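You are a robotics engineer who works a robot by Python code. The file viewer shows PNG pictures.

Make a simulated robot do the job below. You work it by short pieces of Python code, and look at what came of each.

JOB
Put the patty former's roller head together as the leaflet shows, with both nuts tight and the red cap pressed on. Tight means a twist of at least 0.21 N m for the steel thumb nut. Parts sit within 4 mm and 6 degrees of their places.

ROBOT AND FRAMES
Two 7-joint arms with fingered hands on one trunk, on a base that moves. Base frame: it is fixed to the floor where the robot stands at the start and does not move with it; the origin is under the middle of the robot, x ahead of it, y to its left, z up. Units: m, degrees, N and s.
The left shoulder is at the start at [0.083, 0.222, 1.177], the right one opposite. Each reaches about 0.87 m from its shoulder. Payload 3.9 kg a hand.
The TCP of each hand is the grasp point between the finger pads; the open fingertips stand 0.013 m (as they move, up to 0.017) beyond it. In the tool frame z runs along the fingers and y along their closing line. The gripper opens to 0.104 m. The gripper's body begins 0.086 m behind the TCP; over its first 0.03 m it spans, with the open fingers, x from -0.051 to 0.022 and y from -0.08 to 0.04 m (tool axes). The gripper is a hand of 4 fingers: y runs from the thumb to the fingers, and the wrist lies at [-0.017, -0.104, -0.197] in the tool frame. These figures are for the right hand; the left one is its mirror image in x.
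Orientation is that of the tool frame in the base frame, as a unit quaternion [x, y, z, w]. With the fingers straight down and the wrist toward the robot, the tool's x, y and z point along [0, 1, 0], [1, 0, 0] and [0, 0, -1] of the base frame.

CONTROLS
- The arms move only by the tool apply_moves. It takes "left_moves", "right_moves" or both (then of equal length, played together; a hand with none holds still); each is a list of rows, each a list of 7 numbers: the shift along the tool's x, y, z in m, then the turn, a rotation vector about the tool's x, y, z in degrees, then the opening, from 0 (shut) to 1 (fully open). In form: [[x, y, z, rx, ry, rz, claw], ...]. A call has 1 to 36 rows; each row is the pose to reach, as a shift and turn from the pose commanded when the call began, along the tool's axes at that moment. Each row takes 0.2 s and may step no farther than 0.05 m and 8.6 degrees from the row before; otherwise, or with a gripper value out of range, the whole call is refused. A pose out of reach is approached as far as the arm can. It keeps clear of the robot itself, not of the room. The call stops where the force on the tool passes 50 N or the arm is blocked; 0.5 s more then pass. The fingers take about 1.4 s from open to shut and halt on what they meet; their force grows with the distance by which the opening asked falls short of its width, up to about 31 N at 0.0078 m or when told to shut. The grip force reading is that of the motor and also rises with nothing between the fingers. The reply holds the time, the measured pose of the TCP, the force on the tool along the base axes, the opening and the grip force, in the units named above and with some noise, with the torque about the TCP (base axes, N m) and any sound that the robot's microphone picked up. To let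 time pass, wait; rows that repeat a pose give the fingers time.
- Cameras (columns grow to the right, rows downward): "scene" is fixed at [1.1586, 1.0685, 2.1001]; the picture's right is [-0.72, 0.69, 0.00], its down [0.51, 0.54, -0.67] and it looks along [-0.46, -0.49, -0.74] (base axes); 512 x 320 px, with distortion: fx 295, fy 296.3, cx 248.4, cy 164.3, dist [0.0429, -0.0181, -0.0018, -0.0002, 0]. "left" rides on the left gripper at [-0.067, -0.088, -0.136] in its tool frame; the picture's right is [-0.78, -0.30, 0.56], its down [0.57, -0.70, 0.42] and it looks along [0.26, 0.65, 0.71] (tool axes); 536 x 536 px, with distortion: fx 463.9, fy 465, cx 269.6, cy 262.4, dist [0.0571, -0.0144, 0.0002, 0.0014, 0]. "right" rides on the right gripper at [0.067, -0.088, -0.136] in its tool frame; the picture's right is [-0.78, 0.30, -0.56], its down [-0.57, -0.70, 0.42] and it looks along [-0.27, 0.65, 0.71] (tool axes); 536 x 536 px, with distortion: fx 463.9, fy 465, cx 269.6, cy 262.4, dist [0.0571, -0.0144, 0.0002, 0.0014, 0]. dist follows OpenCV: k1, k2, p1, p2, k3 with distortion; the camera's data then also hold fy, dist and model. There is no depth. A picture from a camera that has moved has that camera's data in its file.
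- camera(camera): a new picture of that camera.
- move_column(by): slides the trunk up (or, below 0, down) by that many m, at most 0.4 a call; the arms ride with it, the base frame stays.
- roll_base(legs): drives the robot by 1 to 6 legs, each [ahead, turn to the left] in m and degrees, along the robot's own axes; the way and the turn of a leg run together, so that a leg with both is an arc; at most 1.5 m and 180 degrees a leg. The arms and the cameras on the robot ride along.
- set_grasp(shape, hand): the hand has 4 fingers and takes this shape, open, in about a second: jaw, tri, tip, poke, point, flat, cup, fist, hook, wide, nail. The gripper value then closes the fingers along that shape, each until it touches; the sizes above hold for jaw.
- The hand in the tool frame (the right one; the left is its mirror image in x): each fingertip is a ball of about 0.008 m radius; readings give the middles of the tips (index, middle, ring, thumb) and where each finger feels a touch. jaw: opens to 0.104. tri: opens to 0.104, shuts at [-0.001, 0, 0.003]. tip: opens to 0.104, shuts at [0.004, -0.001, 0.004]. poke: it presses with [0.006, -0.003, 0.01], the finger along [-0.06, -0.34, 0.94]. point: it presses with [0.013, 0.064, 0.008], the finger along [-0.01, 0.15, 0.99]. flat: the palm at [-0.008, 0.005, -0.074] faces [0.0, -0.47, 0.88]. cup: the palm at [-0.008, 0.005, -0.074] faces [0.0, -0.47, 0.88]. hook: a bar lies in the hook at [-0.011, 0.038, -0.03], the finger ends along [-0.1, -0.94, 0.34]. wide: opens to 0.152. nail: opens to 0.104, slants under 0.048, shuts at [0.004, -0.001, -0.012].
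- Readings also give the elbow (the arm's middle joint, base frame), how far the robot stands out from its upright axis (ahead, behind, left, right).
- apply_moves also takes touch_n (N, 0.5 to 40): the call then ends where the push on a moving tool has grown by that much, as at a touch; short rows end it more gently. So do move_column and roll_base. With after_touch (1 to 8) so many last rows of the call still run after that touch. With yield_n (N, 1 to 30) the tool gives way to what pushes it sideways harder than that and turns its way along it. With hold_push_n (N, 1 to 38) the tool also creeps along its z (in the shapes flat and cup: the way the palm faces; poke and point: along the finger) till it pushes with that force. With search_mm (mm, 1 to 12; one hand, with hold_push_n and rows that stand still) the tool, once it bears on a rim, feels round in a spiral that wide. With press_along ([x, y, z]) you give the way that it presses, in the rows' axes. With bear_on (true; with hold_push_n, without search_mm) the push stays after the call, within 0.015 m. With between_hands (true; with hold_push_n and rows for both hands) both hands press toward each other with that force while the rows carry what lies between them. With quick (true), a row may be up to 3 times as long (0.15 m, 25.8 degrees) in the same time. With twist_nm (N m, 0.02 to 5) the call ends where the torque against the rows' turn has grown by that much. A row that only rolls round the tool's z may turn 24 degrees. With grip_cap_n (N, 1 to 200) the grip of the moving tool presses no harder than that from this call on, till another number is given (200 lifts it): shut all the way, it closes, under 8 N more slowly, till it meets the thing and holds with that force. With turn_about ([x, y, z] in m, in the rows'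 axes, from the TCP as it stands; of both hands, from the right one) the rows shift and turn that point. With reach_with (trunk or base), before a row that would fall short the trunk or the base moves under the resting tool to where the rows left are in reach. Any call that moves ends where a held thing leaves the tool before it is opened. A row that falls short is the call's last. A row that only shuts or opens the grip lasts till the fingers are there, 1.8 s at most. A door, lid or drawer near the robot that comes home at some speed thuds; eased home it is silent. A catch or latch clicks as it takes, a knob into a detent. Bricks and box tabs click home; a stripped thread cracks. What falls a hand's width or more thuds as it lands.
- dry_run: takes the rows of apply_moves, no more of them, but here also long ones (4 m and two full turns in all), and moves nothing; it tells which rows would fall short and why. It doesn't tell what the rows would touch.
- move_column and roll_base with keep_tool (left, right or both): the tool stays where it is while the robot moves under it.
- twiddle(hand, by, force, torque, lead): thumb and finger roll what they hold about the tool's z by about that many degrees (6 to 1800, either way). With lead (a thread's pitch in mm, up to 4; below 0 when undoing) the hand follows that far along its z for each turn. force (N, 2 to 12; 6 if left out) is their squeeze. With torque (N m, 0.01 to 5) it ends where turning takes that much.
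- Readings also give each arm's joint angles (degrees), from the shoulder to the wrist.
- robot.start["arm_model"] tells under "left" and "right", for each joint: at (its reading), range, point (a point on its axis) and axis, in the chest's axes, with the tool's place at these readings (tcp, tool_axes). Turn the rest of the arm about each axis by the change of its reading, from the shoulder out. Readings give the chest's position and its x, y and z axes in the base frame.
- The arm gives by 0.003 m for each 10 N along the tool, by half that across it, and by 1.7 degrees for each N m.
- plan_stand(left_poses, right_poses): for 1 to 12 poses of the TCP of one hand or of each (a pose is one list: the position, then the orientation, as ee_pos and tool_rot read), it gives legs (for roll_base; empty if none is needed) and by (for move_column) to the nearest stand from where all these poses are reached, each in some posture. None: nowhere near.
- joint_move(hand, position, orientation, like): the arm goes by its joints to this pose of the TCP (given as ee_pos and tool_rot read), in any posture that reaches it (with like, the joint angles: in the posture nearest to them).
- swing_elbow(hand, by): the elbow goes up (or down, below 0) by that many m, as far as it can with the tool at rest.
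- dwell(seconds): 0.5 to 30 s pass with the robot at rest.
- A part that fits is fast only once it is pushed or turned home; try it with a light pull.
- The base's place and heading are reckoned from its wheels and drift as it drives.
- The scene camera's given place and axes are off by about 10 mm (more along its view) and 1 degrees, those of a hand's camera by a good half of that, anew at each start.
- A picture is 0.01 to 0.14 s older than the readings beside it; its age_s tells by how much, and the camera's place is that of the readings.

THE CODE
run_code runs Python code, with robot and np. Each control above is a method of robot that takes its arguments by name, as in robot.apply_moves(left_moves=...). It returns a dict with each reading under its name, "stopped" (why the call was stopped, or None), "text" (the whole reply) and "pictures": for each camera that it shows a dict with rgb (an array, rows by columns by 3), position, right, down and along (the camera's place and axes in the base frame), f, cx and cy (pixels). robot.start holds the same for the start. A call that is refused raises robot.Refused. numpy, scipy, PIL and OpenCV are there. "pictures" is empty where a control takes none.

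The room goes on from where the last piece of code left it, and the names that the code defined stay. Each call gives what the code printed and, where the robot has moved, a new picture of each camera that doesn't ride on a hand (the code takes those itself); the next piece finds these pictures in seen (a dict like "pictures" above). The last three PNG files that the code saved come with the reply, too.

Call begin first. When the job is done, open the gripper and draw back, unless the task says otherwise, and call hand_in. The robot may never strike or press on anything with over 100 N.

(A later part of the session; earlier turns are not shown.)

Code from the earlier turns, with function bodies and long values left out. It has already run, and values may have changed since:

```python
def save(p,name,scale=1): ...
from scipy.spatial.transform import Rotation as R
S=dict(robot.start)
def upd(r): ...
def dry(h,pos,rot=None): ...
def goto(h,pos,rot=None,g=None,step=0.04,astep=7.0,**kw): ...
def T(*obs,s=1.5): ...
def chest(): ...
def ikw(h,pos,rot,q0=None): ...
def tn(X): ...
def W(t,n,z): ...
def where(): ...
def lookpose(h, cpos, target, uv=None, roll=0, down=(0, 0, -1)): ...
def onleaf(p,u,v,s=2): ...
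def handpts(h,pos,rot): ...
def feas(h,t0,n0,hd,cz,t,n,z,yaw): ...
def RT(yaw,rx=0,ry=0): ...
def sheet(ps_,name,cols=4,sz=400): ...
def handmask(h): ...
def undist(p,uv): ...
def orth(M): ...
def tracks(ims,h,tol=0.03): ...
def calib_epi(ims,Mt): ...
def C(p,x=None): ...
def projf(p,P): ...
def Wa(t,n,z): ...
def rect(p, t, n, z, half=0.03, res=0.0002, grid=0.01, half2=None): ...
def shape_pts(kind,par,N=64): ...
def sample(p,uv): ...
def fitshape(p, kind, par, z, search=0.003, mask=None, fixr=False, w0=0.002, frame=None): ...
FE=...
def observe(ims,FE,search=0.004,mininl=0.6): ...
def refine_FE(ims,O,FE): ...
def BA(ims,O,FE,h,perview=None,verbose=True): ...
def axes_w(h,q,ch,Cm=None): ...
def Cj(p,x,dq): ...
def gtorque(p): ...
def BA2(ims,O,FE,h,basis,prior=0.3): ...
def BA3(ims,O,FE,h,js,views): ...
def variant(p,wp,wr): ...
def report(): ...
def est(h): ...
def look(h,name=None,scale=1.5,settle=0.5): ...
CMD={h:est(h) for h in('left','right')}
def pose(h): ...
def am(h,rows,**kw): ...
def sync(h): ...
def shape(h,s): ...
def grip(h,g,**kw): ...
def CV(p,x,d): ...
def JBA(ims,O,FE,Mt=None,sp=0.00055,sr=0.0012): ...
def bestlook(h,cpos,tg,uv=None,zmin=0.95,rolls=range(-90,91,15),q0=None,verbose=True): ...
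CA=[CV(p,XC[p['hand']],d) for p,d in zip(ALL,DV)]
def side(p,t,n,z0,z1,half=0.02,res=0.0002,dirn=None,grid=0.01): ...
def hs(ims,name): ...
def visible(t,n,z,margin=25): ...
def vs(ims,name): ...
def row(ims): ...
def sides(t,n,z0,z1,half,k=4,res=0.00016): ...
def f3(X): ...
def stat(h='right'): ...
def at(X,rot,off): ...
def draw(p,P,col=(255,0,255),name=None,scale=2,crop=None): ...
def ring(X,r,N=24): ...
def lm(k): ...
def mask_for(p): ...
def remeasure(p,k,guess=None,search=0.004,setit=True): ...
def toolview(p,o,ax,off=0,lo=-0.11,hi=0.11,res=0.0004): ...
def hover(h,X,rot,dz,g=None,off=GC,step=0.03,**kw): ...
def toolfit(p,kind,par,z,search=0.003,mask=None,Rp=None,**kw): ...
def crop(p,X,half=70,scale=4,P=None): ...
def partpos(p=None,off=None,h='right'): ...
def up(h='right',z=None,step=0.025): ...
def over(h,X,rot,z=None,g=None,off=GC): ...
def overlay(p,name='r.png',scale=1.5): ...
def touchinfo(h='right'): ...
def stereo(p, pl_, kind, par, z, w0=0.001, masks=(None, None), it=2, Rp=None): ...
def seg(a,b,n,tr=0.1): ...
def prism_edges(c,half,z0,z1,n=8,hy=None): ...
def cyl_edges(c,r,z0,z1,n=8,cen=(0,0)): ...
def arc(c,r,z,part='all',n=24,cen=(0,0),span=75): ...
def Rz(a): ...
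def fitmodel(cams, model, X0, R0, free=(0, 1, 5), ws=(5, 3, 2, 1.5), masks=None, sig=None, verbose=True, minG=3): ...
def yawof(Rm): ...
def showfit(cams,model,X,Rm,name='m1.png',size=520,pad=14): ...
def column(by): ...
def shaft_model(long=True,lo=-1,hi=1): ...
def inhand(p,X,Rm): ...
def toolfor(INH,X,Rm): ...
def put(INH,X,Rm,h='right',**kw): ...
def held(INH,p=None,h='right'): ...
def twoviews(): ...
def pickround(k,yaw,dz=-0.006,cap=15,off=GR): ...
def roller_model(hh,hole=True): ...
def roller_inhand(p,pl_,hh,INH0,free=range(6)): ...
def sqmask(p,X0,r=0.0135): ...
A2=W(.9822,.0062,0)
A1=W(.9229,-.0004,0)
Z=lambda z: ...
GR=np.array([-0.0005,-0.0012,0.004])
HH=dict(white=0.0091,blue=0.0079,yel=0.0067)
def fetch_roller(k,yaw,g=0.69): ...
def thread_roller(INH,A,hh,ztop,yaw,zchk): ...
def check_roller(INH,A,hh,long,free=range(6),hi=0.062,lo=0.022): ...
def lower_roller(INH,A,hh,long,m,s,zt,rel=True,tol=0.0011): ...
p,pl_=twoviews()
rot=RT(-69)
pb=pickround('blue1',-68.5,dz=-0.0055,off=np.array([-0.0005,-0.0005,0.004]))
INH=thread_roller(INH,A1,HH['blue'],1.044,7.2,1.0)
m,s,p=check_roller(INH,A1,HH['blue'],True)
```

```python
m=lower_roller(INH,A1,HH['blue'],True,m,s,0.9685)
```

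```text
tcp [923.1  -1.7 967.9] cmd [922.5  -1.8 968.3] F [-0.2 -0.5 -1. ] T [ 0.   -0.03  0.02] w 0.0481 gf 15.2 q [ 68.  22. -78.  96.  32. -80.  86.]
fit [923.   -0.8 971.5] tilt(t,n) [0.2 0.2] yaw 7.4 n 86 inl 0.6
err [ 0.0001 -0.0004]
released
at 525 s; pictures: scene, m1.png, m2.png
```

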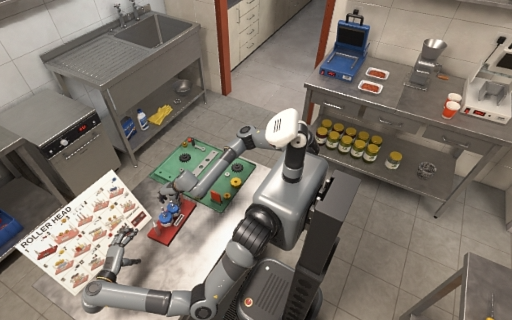

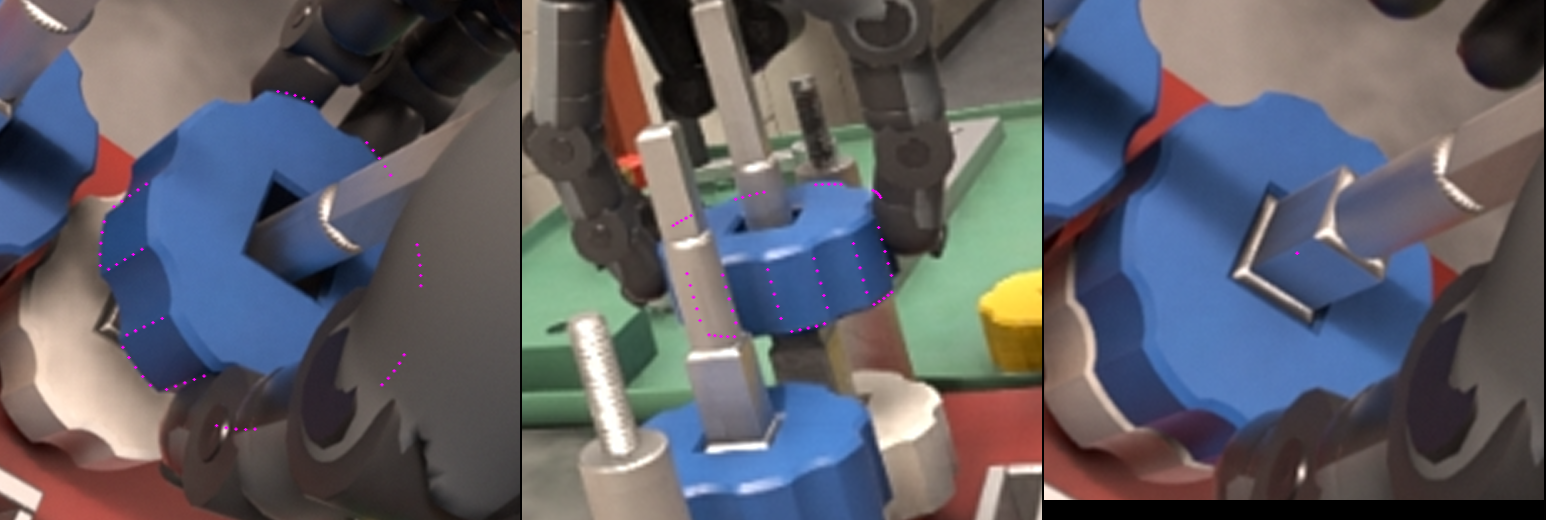

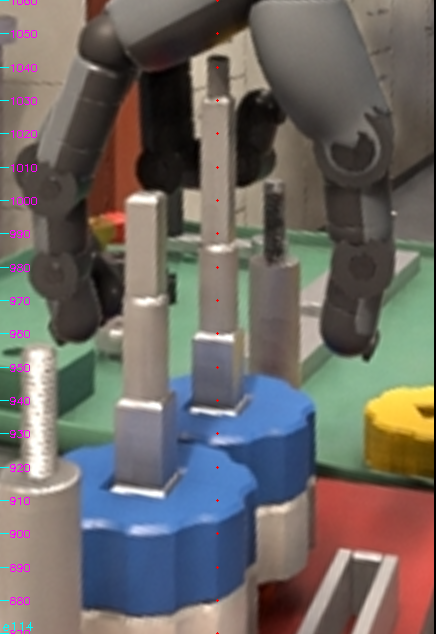

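```python
goto('right',CMD['right'][0]+Z(0.095),step=0.012); up(z=1.10)
INH=fetch_roller('yel1',34)
INH=thread_roller(INH,A2,HH['yel'],1.014,7.6,1.011)
m,s,p=check_roller(INH,A2,HH['yel'],False,lo=0.044,hi=0.09)
```

```text
yel1 [759.3  22.3   6.7] [34.] inl 1.0 shift [0.  0.7]
dy 0.03617985486545905
tcp [761.   21.3 881.5] cmd [760.6  21.5 882.4] F [0.2 0.7 0.5] T [-0.01 -0.03 -0.01] w 0.0728 gf 0.0 q [ 42.  50. -70. 113.  28. -52.  50.]
tcp [760.9  21.3 881.4] cmd [760.7  21.5 882.1] F [-1.  -0.4 -0.1] T [-0.01  0.   -0.04] w 0.0488 gf 15.3 q [ 42.  50. -70. 113.  28. -52.  50.]
['right_fingertips: [[0.009, 0.0305, 0.0045], [-0.0108, 0.032, 0.0033], [-0.03, -0.0073, -0.0606], [-0.0003, -0.035, 0.0034]]', 'right_touch: [[0.0077, 0.0259, 0.0048], [-0.0108, 0.0265, 0.0036], -, [0.0, -0.0293, 0.0029]]']
sq [-0.0008 -0.002   0.0067  0.5497] 1.0
tcp [ 983.9    4.  1006.6] cmd [ 983.5    4.2 1007. ] F [-0.5 -0.5 -0.7] T [ 0.01 -0.    0.02] w 0.0481 gf 15.2 q [ 75.  12. -76.  88.  37. -83.  86.]
fit [ 982.3    5.4 1011.9] tilt(t,n) [-0.1 -0.2] yaw 6.4 n 84 inl 0.77
fit [980.9   5.1 894.8] tilt(t,n) [ 0.1 -0. ] yaw 7.0 n 66 inl 0.76
at 552 s; pictures: scene, r.png, m1.png
```

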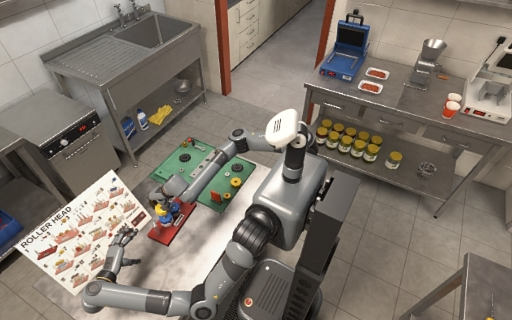

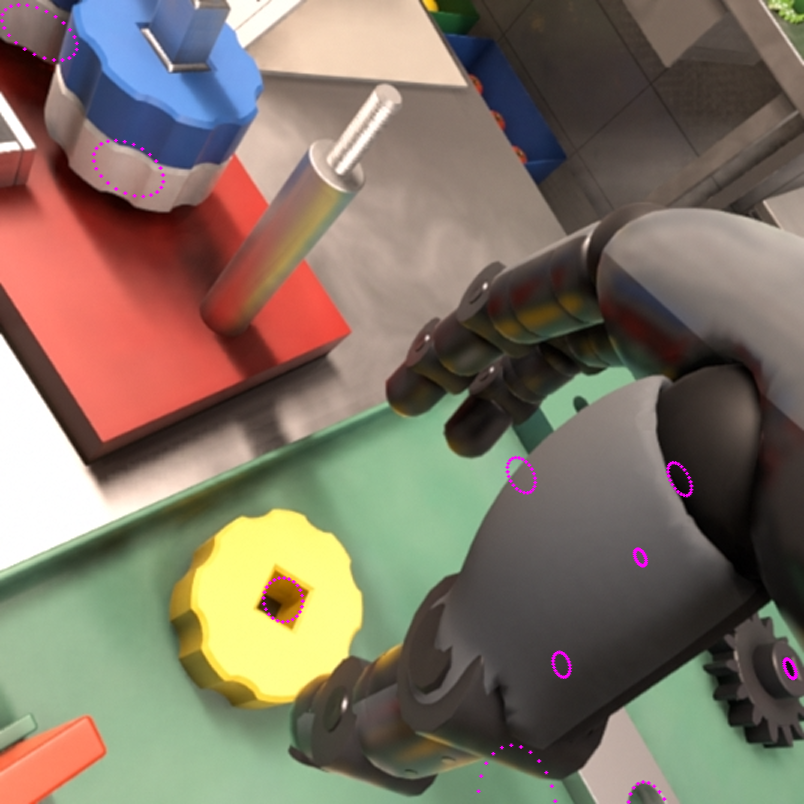

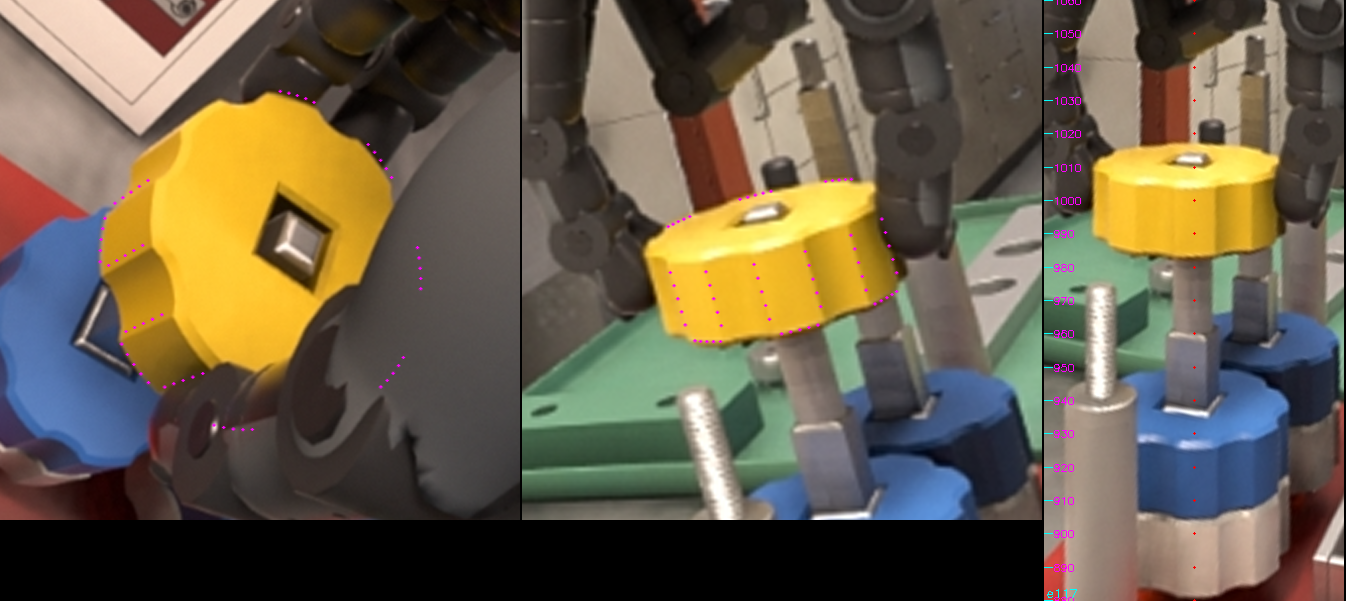

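```python
m=lower_roller(INH,A2,HH['yel'],False,m,s,0.959,tol=0.0016)
```

```text
tcp [982.    5.  958.8] cmd [982.6   4.6 958.9] F [ 0.4 -0.3 -0.6] T [0.01 0.02 0.04] w 0.0481 gf 14.5 q [ 71.  11. -81.  85.  34. -78.  87.]
fit [980.1   5.6 963.2] tilt(t,n) [-0.  -0.1] yaw 8.1 n 85 inl 0.74
err [-0.0021 -0.0006]
at 558 s; pictures: scene, m1.png, m2.png
```

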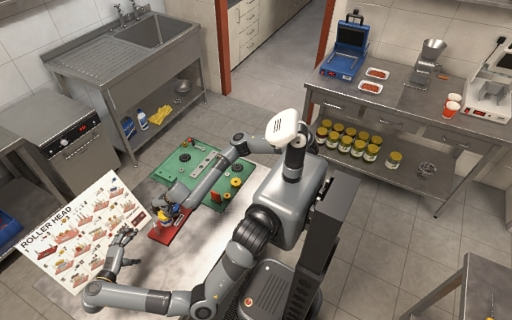

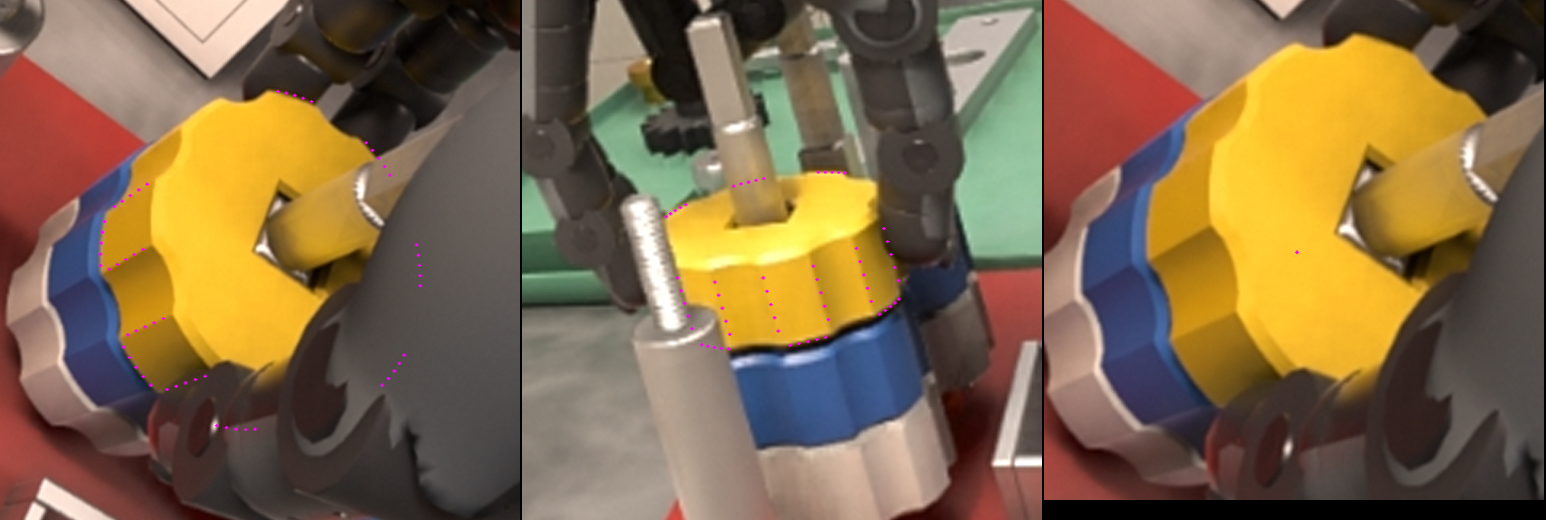

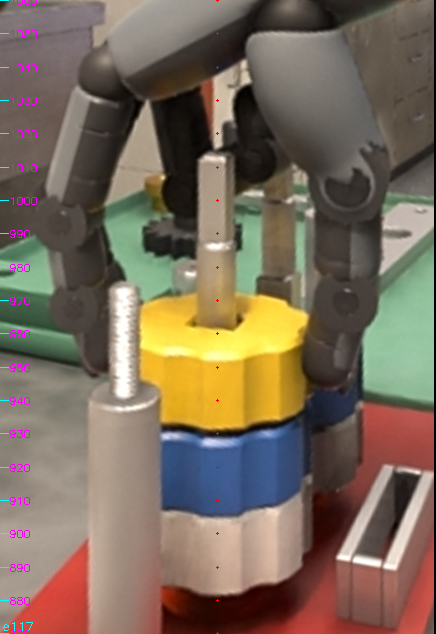

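```python
grip('right',0.62); goto('right',CMD['right'][0]+Z(0.075),step=0.012); up(z=1.10)
goto('right',W(0.72,0.04,1.10),RT(3),step=0.03)
column(0.11)
print(ikw('right',at(lm('yel2'),RT(3),GR),RT(3),S['right_joint angles']),ikw('right',at(lm('yel2')+Z(0.2),RT(3),GR),RT(3),S['right_joint angles']))
rot=RT(3); hover('right',lm('yel2')+W(0,-0.02,0),rot,0.13,g=0.69); hover('right',lm('yel2'),rot,0.065,step=0.02)
p=look('right'); r=remeasure(p,'yel2',search=0.006); overlay(p); stat()
```

```text
chest [0.6038, 0.7488, 1.3695] elbows [1188.3  391.9 1155.7] [ 372.7  269.  1288.1]
(array([ 22.0759,  68.4078, -81.7197, 120.6485, -10.206 , -53.759 ,  97.4931]), np.float64(0.00045469820116302115), np.float64(23.351485487317078)) (array([-14.5721,   1.1934, -21.6228, 144.    , -11.856 , -93.9185,   9.1927]), np.float64(0.004307201590484302), np.float64(3.682351808720341e-05))
yel2 [610.  142.4   6.7] [4.8] inl 1.0 shift [1.  1.4]
tcp [610.3 140.7 955.3] cmd [610.1 141.  954.9] F [ 0.9 -0.2 -0.3] T [-0.02 -0.04  0.  ] w 0.0724 gf 0.0 q [ 21.  75. -76. 132.  -4. -59.  92.]
at 574 s; pictures: scene, r.png
```

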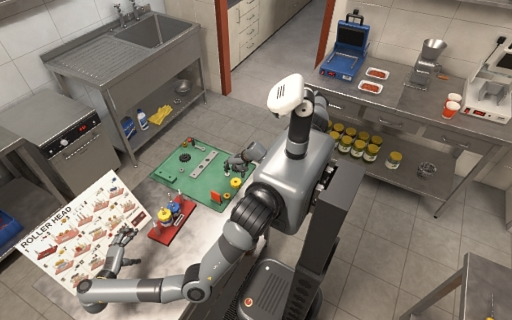

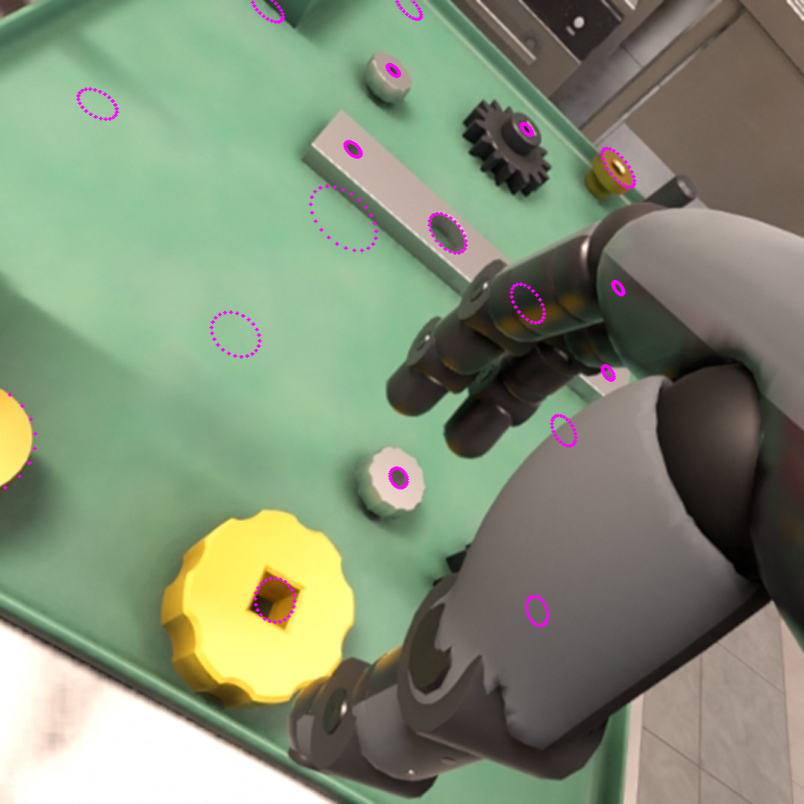

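```python
for yaw in (94.8,-85.2): print(yaw,ikw('right',at(lm('yel2'),RT(yaw),GR),RT(yaw),S['right_joint angles']))
rot=RT(94.8); print(dry('right',at(lm('yel2')+Z(0.07),rot,GR),rot))
hover('right',lm('yel2'),rot,0.07,astep=5)
p=look('right'); r=remeasure(p,'yel2',search=0.004); overlay(p); stat(); print(f3(S['right_elbow']))
```

```text
94.8 (array([  62.1934,   68.1002, -116.0745,   95.1577,  -23.8052,   25.8549,   62.1171]), np.float64(0.00017806674688976436), np.float64(30.925484853466102))
-85.2 (array([   6.6615,   24.2211,  -50.844 ,  102.203 ,   -5.3621, -114.5633,  134.3329]), np.float64(0.002617093195895604), np.float64(0.4366623657829649))
every row is in reach
right fingertips at the last pose, as now bent (base frame): [[0.582, 0.334, 0.957], [0.591, 0.314, 0.957], [0.55, 0.278, 1.015], [0.504, 0.292, 0.958]]
yel2 [608.1 142.    6.7] [4.8] inl 0.84375 shift [-1.9 -0.4]
tcp [609.4 142.2 960.8] cmd [609.6 143.1 960.3] F [-0.1 -0.4 -0.6] T [ 0.02 -0.01  0.  ] w 0.0724 gf 0.1 q [  93.   68. -146.  111.    9.   22.   40.]
[ 371.2  257.8 1447.1]
at 581 s; pictures: scene, r.png
```

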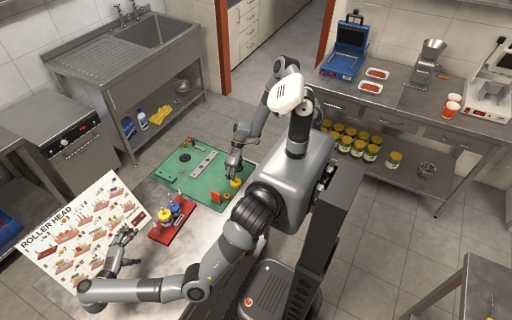

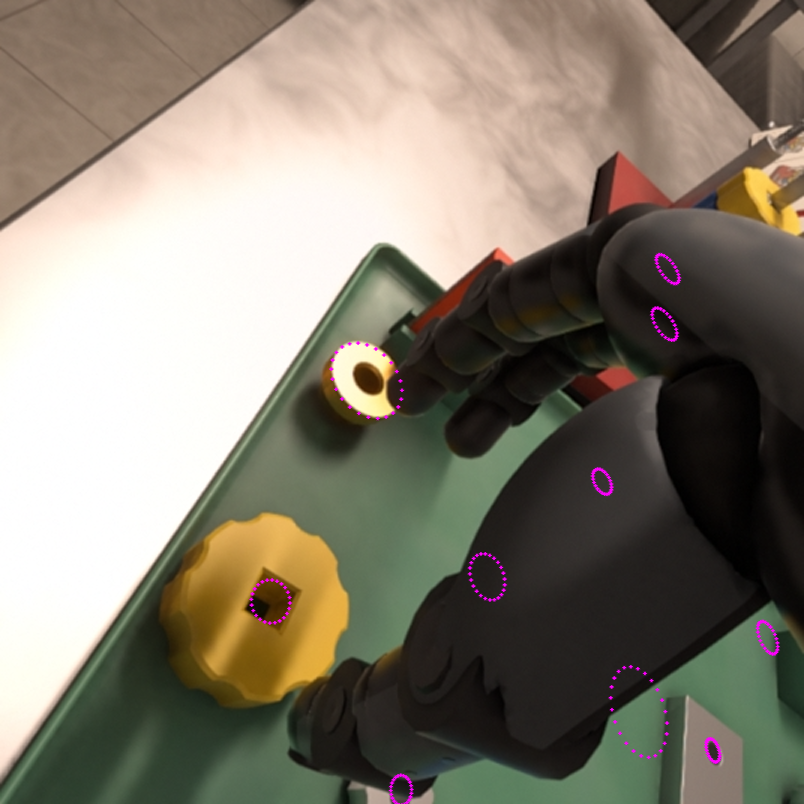

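```python
r=upd(robot.swing_elbow(hand='right',by=-0.13)); sync('right'); stat(); print(f3(S['right_elbow']))
FE['yel2'][1][:2]=[0.6092,0.1418]
pb=pickround('yel2',94.8,dz=-0.006,off=GR)
INH=inhand(pb,lm('yel2'),Rz(94.8))
up(z=0.98,step=0.015); goto('right',W(0.63,0.03,1.02),RT(7),astep=5); stat(); print(f3(S['right_elbow']))
```

```text
tcp [609.8 142.5 960. ] cmd [609.8 142.5 960. ] F [ 0.4 -0.  -0.2] T [ 0.01  0.01 -0.01] w 0.0724 gf 0.1 q [ 36.  76. -72. 100. -62.  44.  92.]
[ 312.3  348.2 1317.7]
tcp [610.8 142.7 884.6] cmd [610.5 142.5 884.2] F [-1.  -0.1  0.8] T [ 0.02 -0.05 -0.01] w 0.0724 gf 0.0 q [ 32.  66. -74.  89. -61.  42.  85.]
tcp [610.8 142.9 884.6] cmd [610.7 142.7 884.4] F [-0.2  1.  -0.4] T [-0.    0.03  0.01] w 0.0489 gf 14.9 q [ 32.  66. -74.  89. -61.  42.  85.]
['right_fingertips: [[0.0101, 0.0307, 0.0039], [-0.0104, 0.0318, 0.0049], [-0.0303, -0.0054, -0.0627], [-0.0006, -0.0359, 0.0034]]', 'right_touch: [[0.0079, 0.0254, 0.004], [-0.0094, 0.0272, 0.004], -, [-0.0006, -0.0293, 0.0032]]']
tcp [ 630.1   31.4 1020.6] cmd [ 630.    30.4 1020.2] F [-0.7 -0.4 -0.4] T [ 0.   -0.03 -0.01] w 0.049 gf 15.0 q [  85.   72. -122.  125.   17.  -44.  107.]
[ 355.4  268.3 1425. ]
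at 601 s; pictures: scene
```

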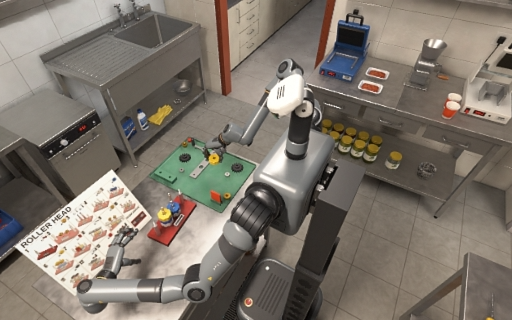

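```python
def elbow(by,h='right'):
    r=upd(robot.swing_elbow(hand=h,by=by)); sync(h); print('elbow',f3(S[h+'_elbow']),np.round(S[h+'_joint angles']))
elbow(-0.2); column(-0.07)
INH=thread_roller(INH,A1,HH['yel'],1.044,7.4,1.013)
m,s,p=check_roller(INH,A1,HH['yel'],True,lo=0.044,hi=0.09)
```

```text
elbow [ 341.4  364.3 1227.9] [ 20.  59. -49. 124.  20. -66.  62.]
chest [0.6034, 0.7494, 1.3033] elbows [1197.3  410.3 1090.8] [ 332.2  351.7 1182.7]
sq [ 0.0001 -0.0016  0.0067  0.1303] 1.0
tcp [ 922.5   -2.1 1010.9] cmd [ 922.9   -2.  1011. ] F [0.6 1.  0.1] T [ 0.01  0.05 -0.02] w 0.0474 gf 14.9 q [ 58.  17. -69.  95.  24. -84.  77.]
fit [ 921.7   -1.9 1013.2] tilt(t,n) [ 0.2 -0.2] yaw 7.3 n 87 inl 0.82
fit [922.7  -0.3 894.8] tilt(t,n) [-0.  -0.2] yaw 8.4 n 71 inl 0.61
at 617 s; pictures: scene, m1.png
```

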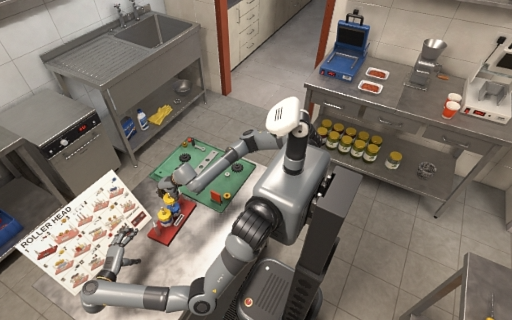

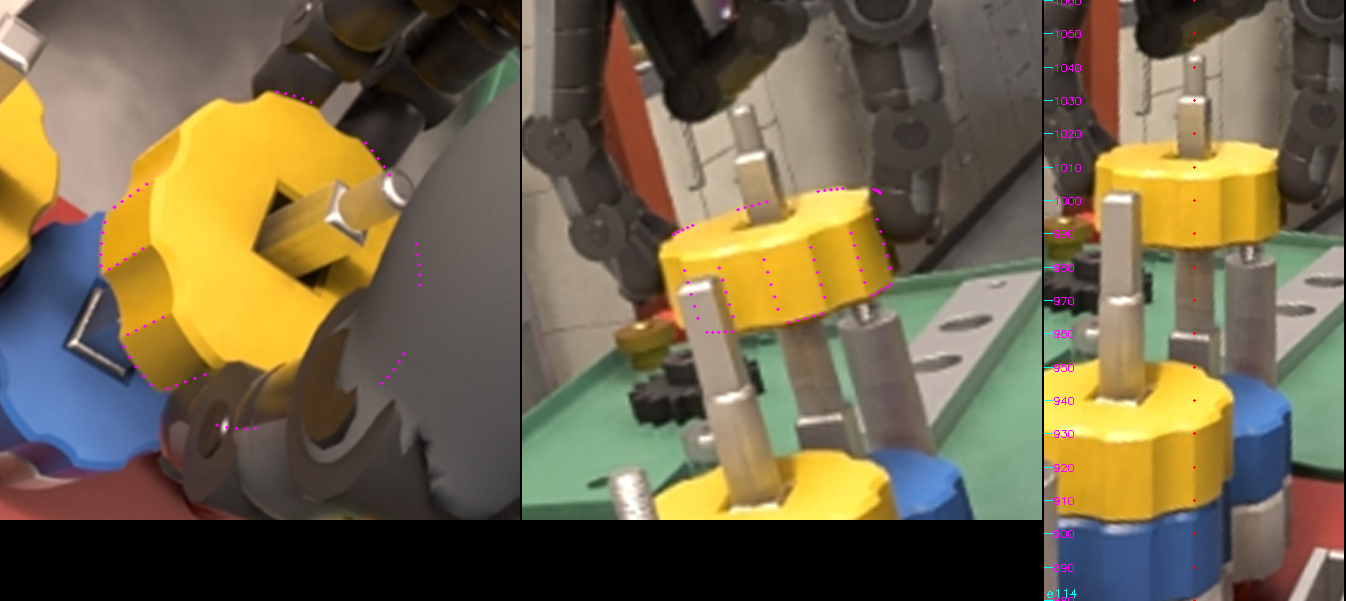

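```python
m=lower_roller(INH,A1,HH['yel'],True,m,s,0.9685,tol=0.002)
```

```text
tcp [923.5  -1.9 968.2] cmd [923.7  -1.1 968.4] F [ 1.   0.8 -0.8] T [ 0.03 -0.02  0.03] w 0.0474 gf 14.9 q [ 56.  16. -73.  91.  21. -79.  79.]
fit [923.2  -0.5 970.6] tilt(t,n) [0.  0.2] yaw 7.9 n 82 inl 0.8
err [ 0.0003 -0.0001]
released
at 626 s; pictures: scene, m1.png, m2.png
```

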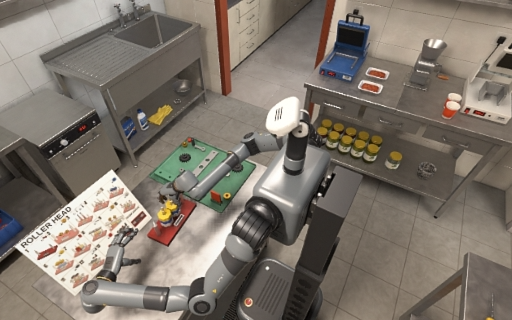

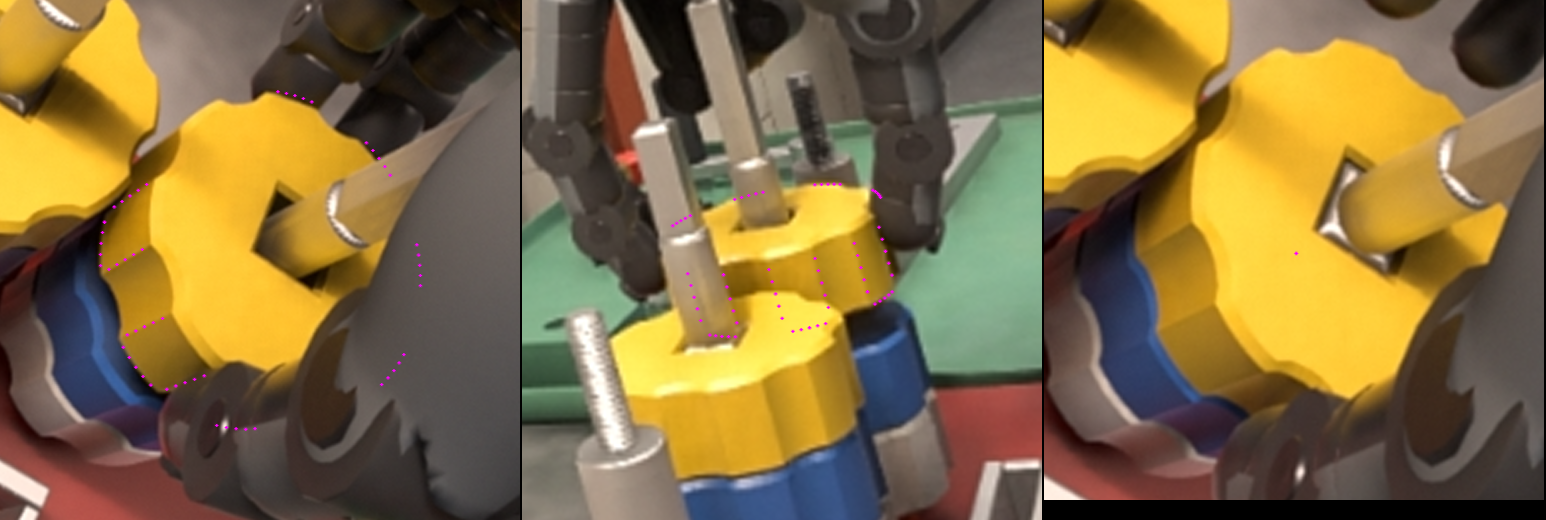

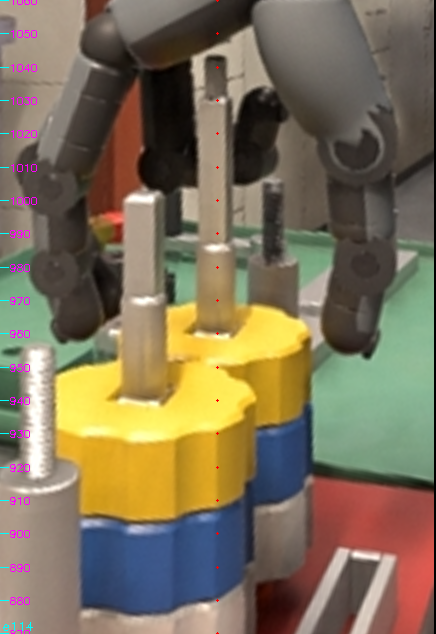

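```python
goto('right',CMD['right'][0]+Z(0.095),step=0.012); up(z=1.10)
goto('right',W(0.76,0.06,1.08),RT(20),step=0.03); column(0.05)
goto('right',W(0.70,0.09,1.03),RT(40),step=0.03); Q1=look('right','r.png'); stat()
goto('right',W(0.72,0.07,1.03),RT(75),step=0.03,astep=5); Q2=look('right','r2.png'); stat()
save(CA[25],'l.png',1.5)
```

```text
chest [0.6048, 0.7508, 1.3506] elbows [1191.   398.9 1132.1] [ 390.4  281.9 1214.3]
tcp [ 701.    90.3 1030.4] cmd [ 700.3   90.  1030.1] F [ 0.  -0.9  1.1] T [-0.01  0.   -0.02] w 0.0645 gf 0.1 q [ 29.  67. -56. 135.  36. -55.  39.]
tcp [ 720.9   69.3 1030. ] cmd [ 720.3   69.7 1029.9] F [0.3 0.6 0.3] T [ 0.    0.   -0.01] w 0.0645 gf 0.1 q [ 45.  65. -61. 123.  76. -47. -12.]
at 639 s; pictures: scene, r.png, r2.png, l.png
```

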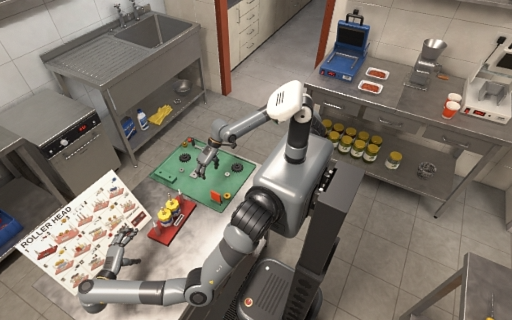

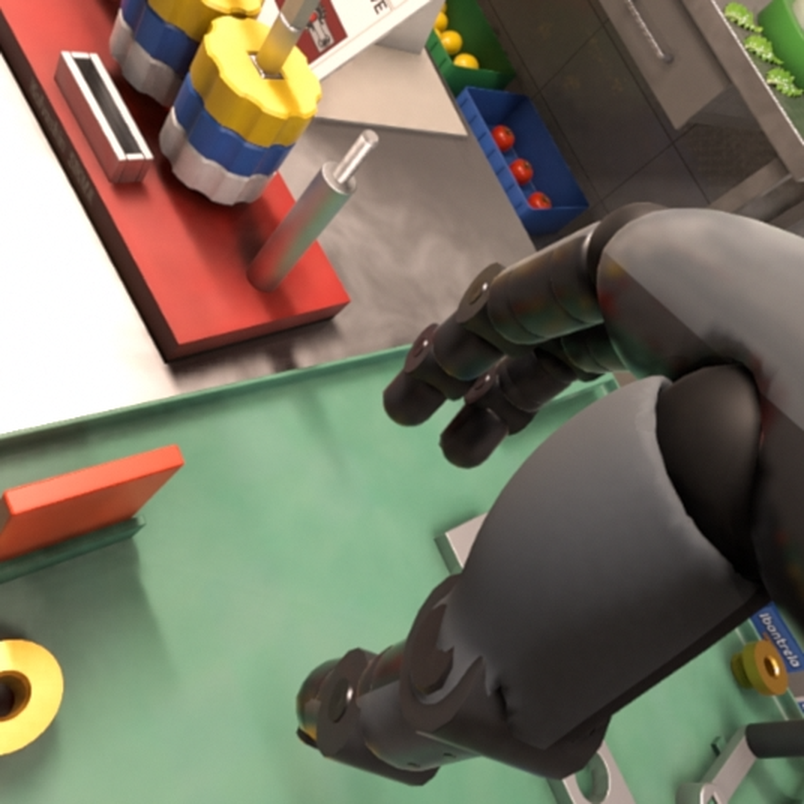

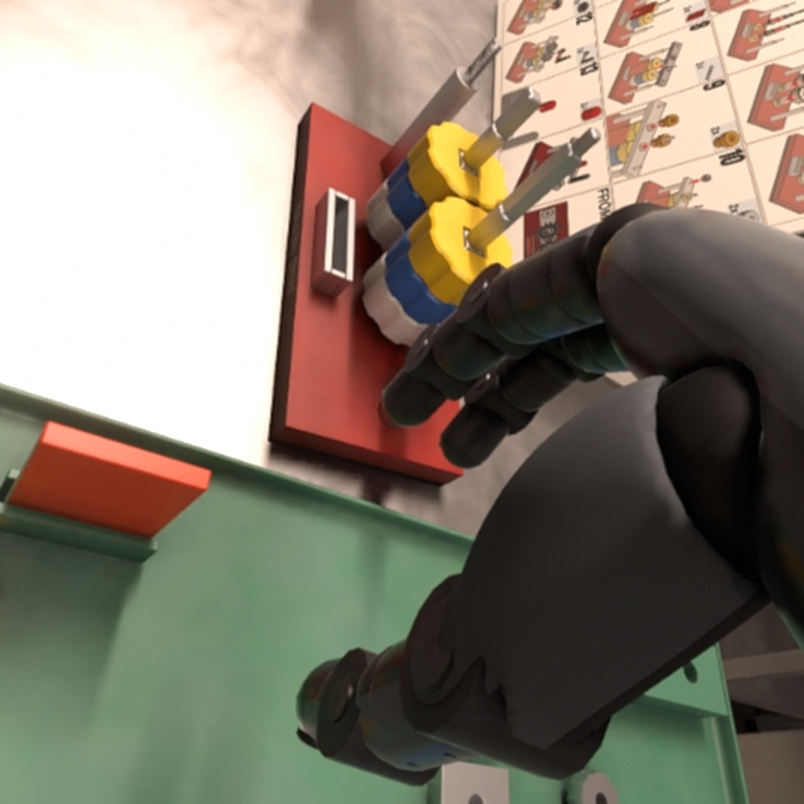

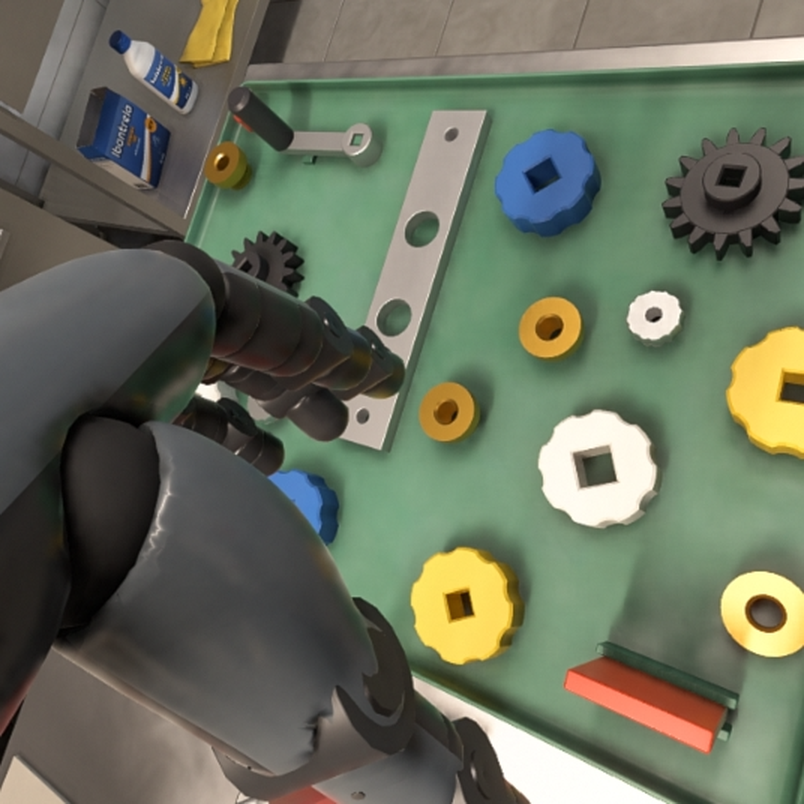

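```python
c1=T((C(Q1),179,445),(C(Q2),211,471),(CA[25],565,685)); c2=T((C(Q1),4,492),(C(Q2),48,421),(CA[25],709,752)); c3=T((C(Q1),184,463),(C(Q2),207,489),(CA[25],569,670)); c4=T((C(Q1),13,515),(C(Q2),42,437),(CA[25],714,735))
for c in(c1,c2,c3,c4): print(f3(c[0]),c[1])
def box_model(hx,hy,H,lo=None):
    # origin top centre
    def m(c):
        E=prism_edges(c,hx,-(H if lo is None else lo),0,10,hy)
        for s in(-1,1):
            if c[2]>0 or s*c[1]>hy: E.append(seg([-hx,s*hy,0],[hx,s*hy,0],14,0.08))
            if c[2]>0 or s*c[0]>hx: E.append(seg([s*hx,-hy,0],[s*hx,hy,0],4,0.25))
            if lo is None and s*c[1]>hy: E.append(seg([-hx,s*hy,-H],[hx,s*hy,-H],14,0.08))
            if lo is None and s*c[0]>hx: E.append(seg([s*hx,-hy,-H],[s*hx,hy,-H],4,0.25))
        return np.vstack([e[0] for e in E]),np.vstack([e[1] for e in E])
    return m
X0=(c1[0]+c2[0]+c3[0]+c4[0])/4; cams=[C(Q1),C(Q2),CA[25],CA[23]]
mod=box_model(0.027,0.004,0.07,lo=0.045)
SC=fitmodel(cams,mod,X0,Rz(91),free=range(6)); showfit(cams,mod,*SC,pad=25);
```

```text
[759.7  96.8 945.2] [0.0003, 0.0003, 0.0004]
[759.2 149.3 941.9] [0.0003, 0.0003, 0.0003]
[754.3  95.8 942.1] [0.0002, 0.0005, 0.0003]
[752.1 149.3 944.5] [0.0007, 0.0006, 0.0003]
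fit [757.2 122.4 941.8] tilt(t,n) [ 0.9 -0.9] yaw 92.4 n 218 inl 0.57
at 639 s; pictures: m1.png
```

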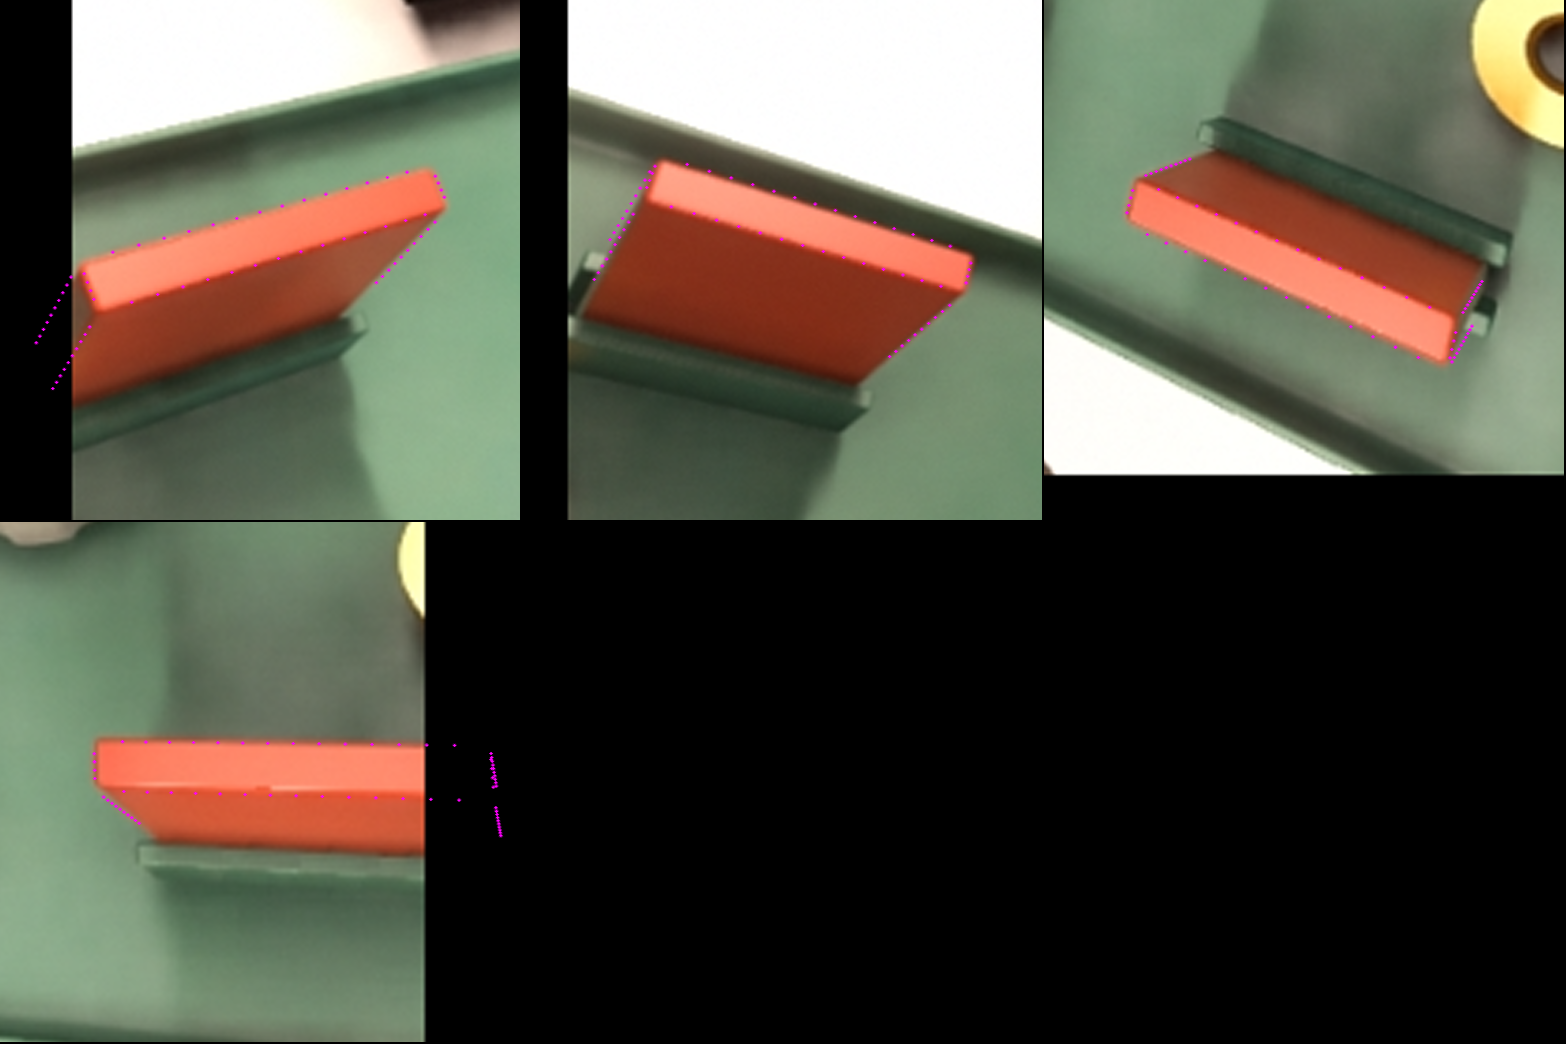

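```python
GP=np.array([0.0,-0.001,0.004]); rot=RT(92.4)
print(dry('right',at(SC[0]-Z(0.008),rot,GP),rot))
hover('right',SC[0],rot,0.08,g=0.27,off=GP,astep=5); hover('right',SC[0],rot,0.035,off=GP,step=0.015)
p=look('right'); stat(); mod=box_model(0.027,0.0038,0.078,lo=0.045)
m=fitmodel([C(p)],mod,*SC,free=(0,1,5),masks=[mask_for(p)],ws=(4,3,2,1.5)); ims=showfit([C(p)],mod,*m,pad=60,name=None)
assert np.linalg.norm(m[0]-SC[0])<0.003
X=(m[0]+SC[0])/2
r=hover('right',X,rot,-0.008,off=GP,step=0.008,touch_n=3); stat(); assert not r['stopped']
pb=look('right'); INH=inhand(pb,X,SC[1])
grip('right',0.0,grip_cap_n=14); upd(robot.dwell(seconds=1)); stat(); print(touchinfo())
goto('right',CMD['right'][0]+Z(0.03),step=0.006); stat()
p=look('right'); m=fitmodel([C(p)],mod,*held(INH,p),free=(0,1,3,5),masks=[mask_for(p)],ws=(4,3,2,1.5)); hs(ims+showfit([C(p)],mod,*m,pad=60,name=None),'m1.png')
```

```text
every row is in reach
right fingertips at the last pose, as now bent (base frame): [[0.728, 0.353, 0.933], [0.734, 0.333, 0.933], [0.696, 0.3, 0.991], [0.654, 0.318, 0.934]]
tcp [757.9 123.  981.1] cmd [758.1 122.7 980.8] F [ 0.5 -0.1 -0.3] T [ 0.01 -0.02  0.01] w 0.0265 gf 0.2 q [ 44.  58. -66. 121.  79. -48. -28.]
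fit [756.4 122.1 941.8] tilt(t,n) [ 0.9 -0.9] yaw 91.6 n 42 inl 0.76
tcp [757.6 122.9 937.4] cmd [757.7 122.5 937.6] F [0.6 0.9 0.2] T [-0.02  0.02  0.01] w 0.0265 gf 0.0 q [ 41.  55. -69. 116.  76. -46. -31.]
tcp [757.7 122.8 937.5] cmd [757.7 122.6 937.6] F [ 0.  -0.3  0.5] T [-0.02 -0.01  0.02] w 0.0027 gf 13.7 q [ 41.  55. -69. 116.  76. -46. -31.]
['right_fingertips: [[0.0075, 0.0068, 0.0041], [-0.0112, 0.0078, 0.0036], [-0.029, -0.0059, -0.0632], [0.0, -0.0115, 0.0028]]', 'right_touch: [[0.007, 0.0022, 0.004], [-0.0112, 0.0012, 0.004], -, [-0.0002, -0.0055, 0.0018]]']
tcp [757.  121.7 967.6] cmd [757.5 122.3 967.6] F [ 1.2 -0.2  0.2] T [-0.01  0.01  0.01] w 0.0027 gf 13.7 q [ 43.  57. -67. 120.  78. -48. -29.]
fit [754.2 121.2 971.2] tilt(t,n) [0.9 0.8] yaw 88.5 n 26 inl 0.81
at 651 s; pictures: scene, m1.png
```

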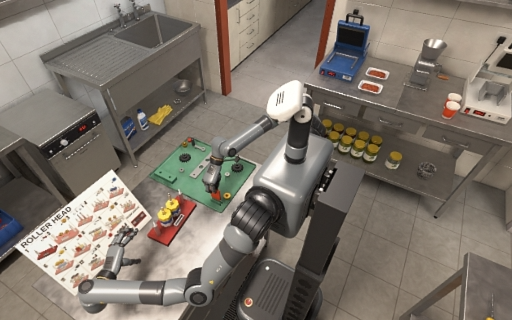

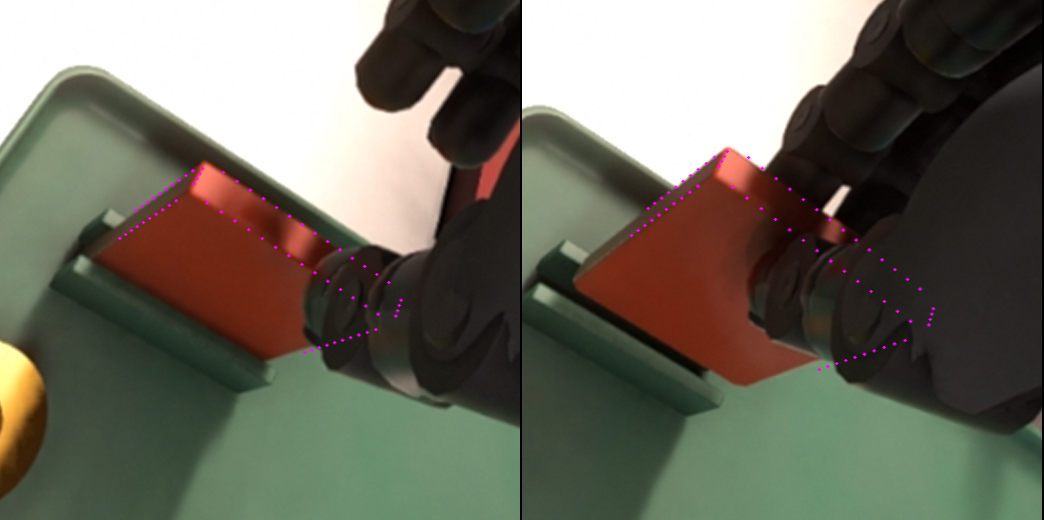

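```python
uv_=W(np.cos(np.radians(6.66)),np.sin(np.radians(6.66)),0); vv_=W(-np.sin(np.radians(6.66)),np.cos(np.radians(6.66)),0)
BC=W(.9525,.0028,0)
def Bp(u,v,z): return BC+u*uv_+v*vv_+Z(z)
SLOT=W(0.9475,0.0485,0); print((SLOT-BC)@uv_,(SLOT-BC)@vv_)
up(z=1.02,step=0.015); goto('right',W(0.77,0.10,1.03),RT(7),astep=5); stat()
column(-0.05)
put(INH,Bp(0,0.10,1.02),Rz(6.7),step=0.025); put(INH,Bp(0,0.075,1.0),Rz(6.7),step=0.015)
p,pl_=twoviews(); cams=[C(p),C(pl_)]; mod=box_model(0.027,0.0038,0.078); stat()
m=fitmodel(cams,mod,*held(INH,p),free=range(6),masks=[mask_for(p),None],ws=(9,7,5,3,2,1.5)); hs(showfit(cams,mod,*m,pad=40,name=None),'m1.png'); save(pl_,'l.png',1.5)
```

```text
0.0003339053625578226 0.045971496682279726
tcp [ 771.1   99.9 1030.2] cmd [ 770.3  100.  1030.1] F [0.2 0.  0.1] T [ 0.    0.01 -0.02] w 0.0025 gf 14.1 q [ 29.  40. -63. 129.   8. -89.  73.]
chest [0.6054, 0.7508, 1.3035] elbows [1198.6  407.5 1089.9] [ 422.4  298.3 1120.6]
tcp [944.1  77.1 994.5] cmd [944.5  77.1 995.5] F [-0.2 -0.8  0.1] T [0.03 0.05 0.  ] w 0.003 gf 14.2 q [ 49.  11. -71. 101.  12. -95.  81.]
fit [ 943.1   79.  1000.1] tilt(t,n) [ 1.  -0.9] yaw 6.7 n 128 inl 0.82
at 664 s; pictures: scene, m1.png, l.png
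```

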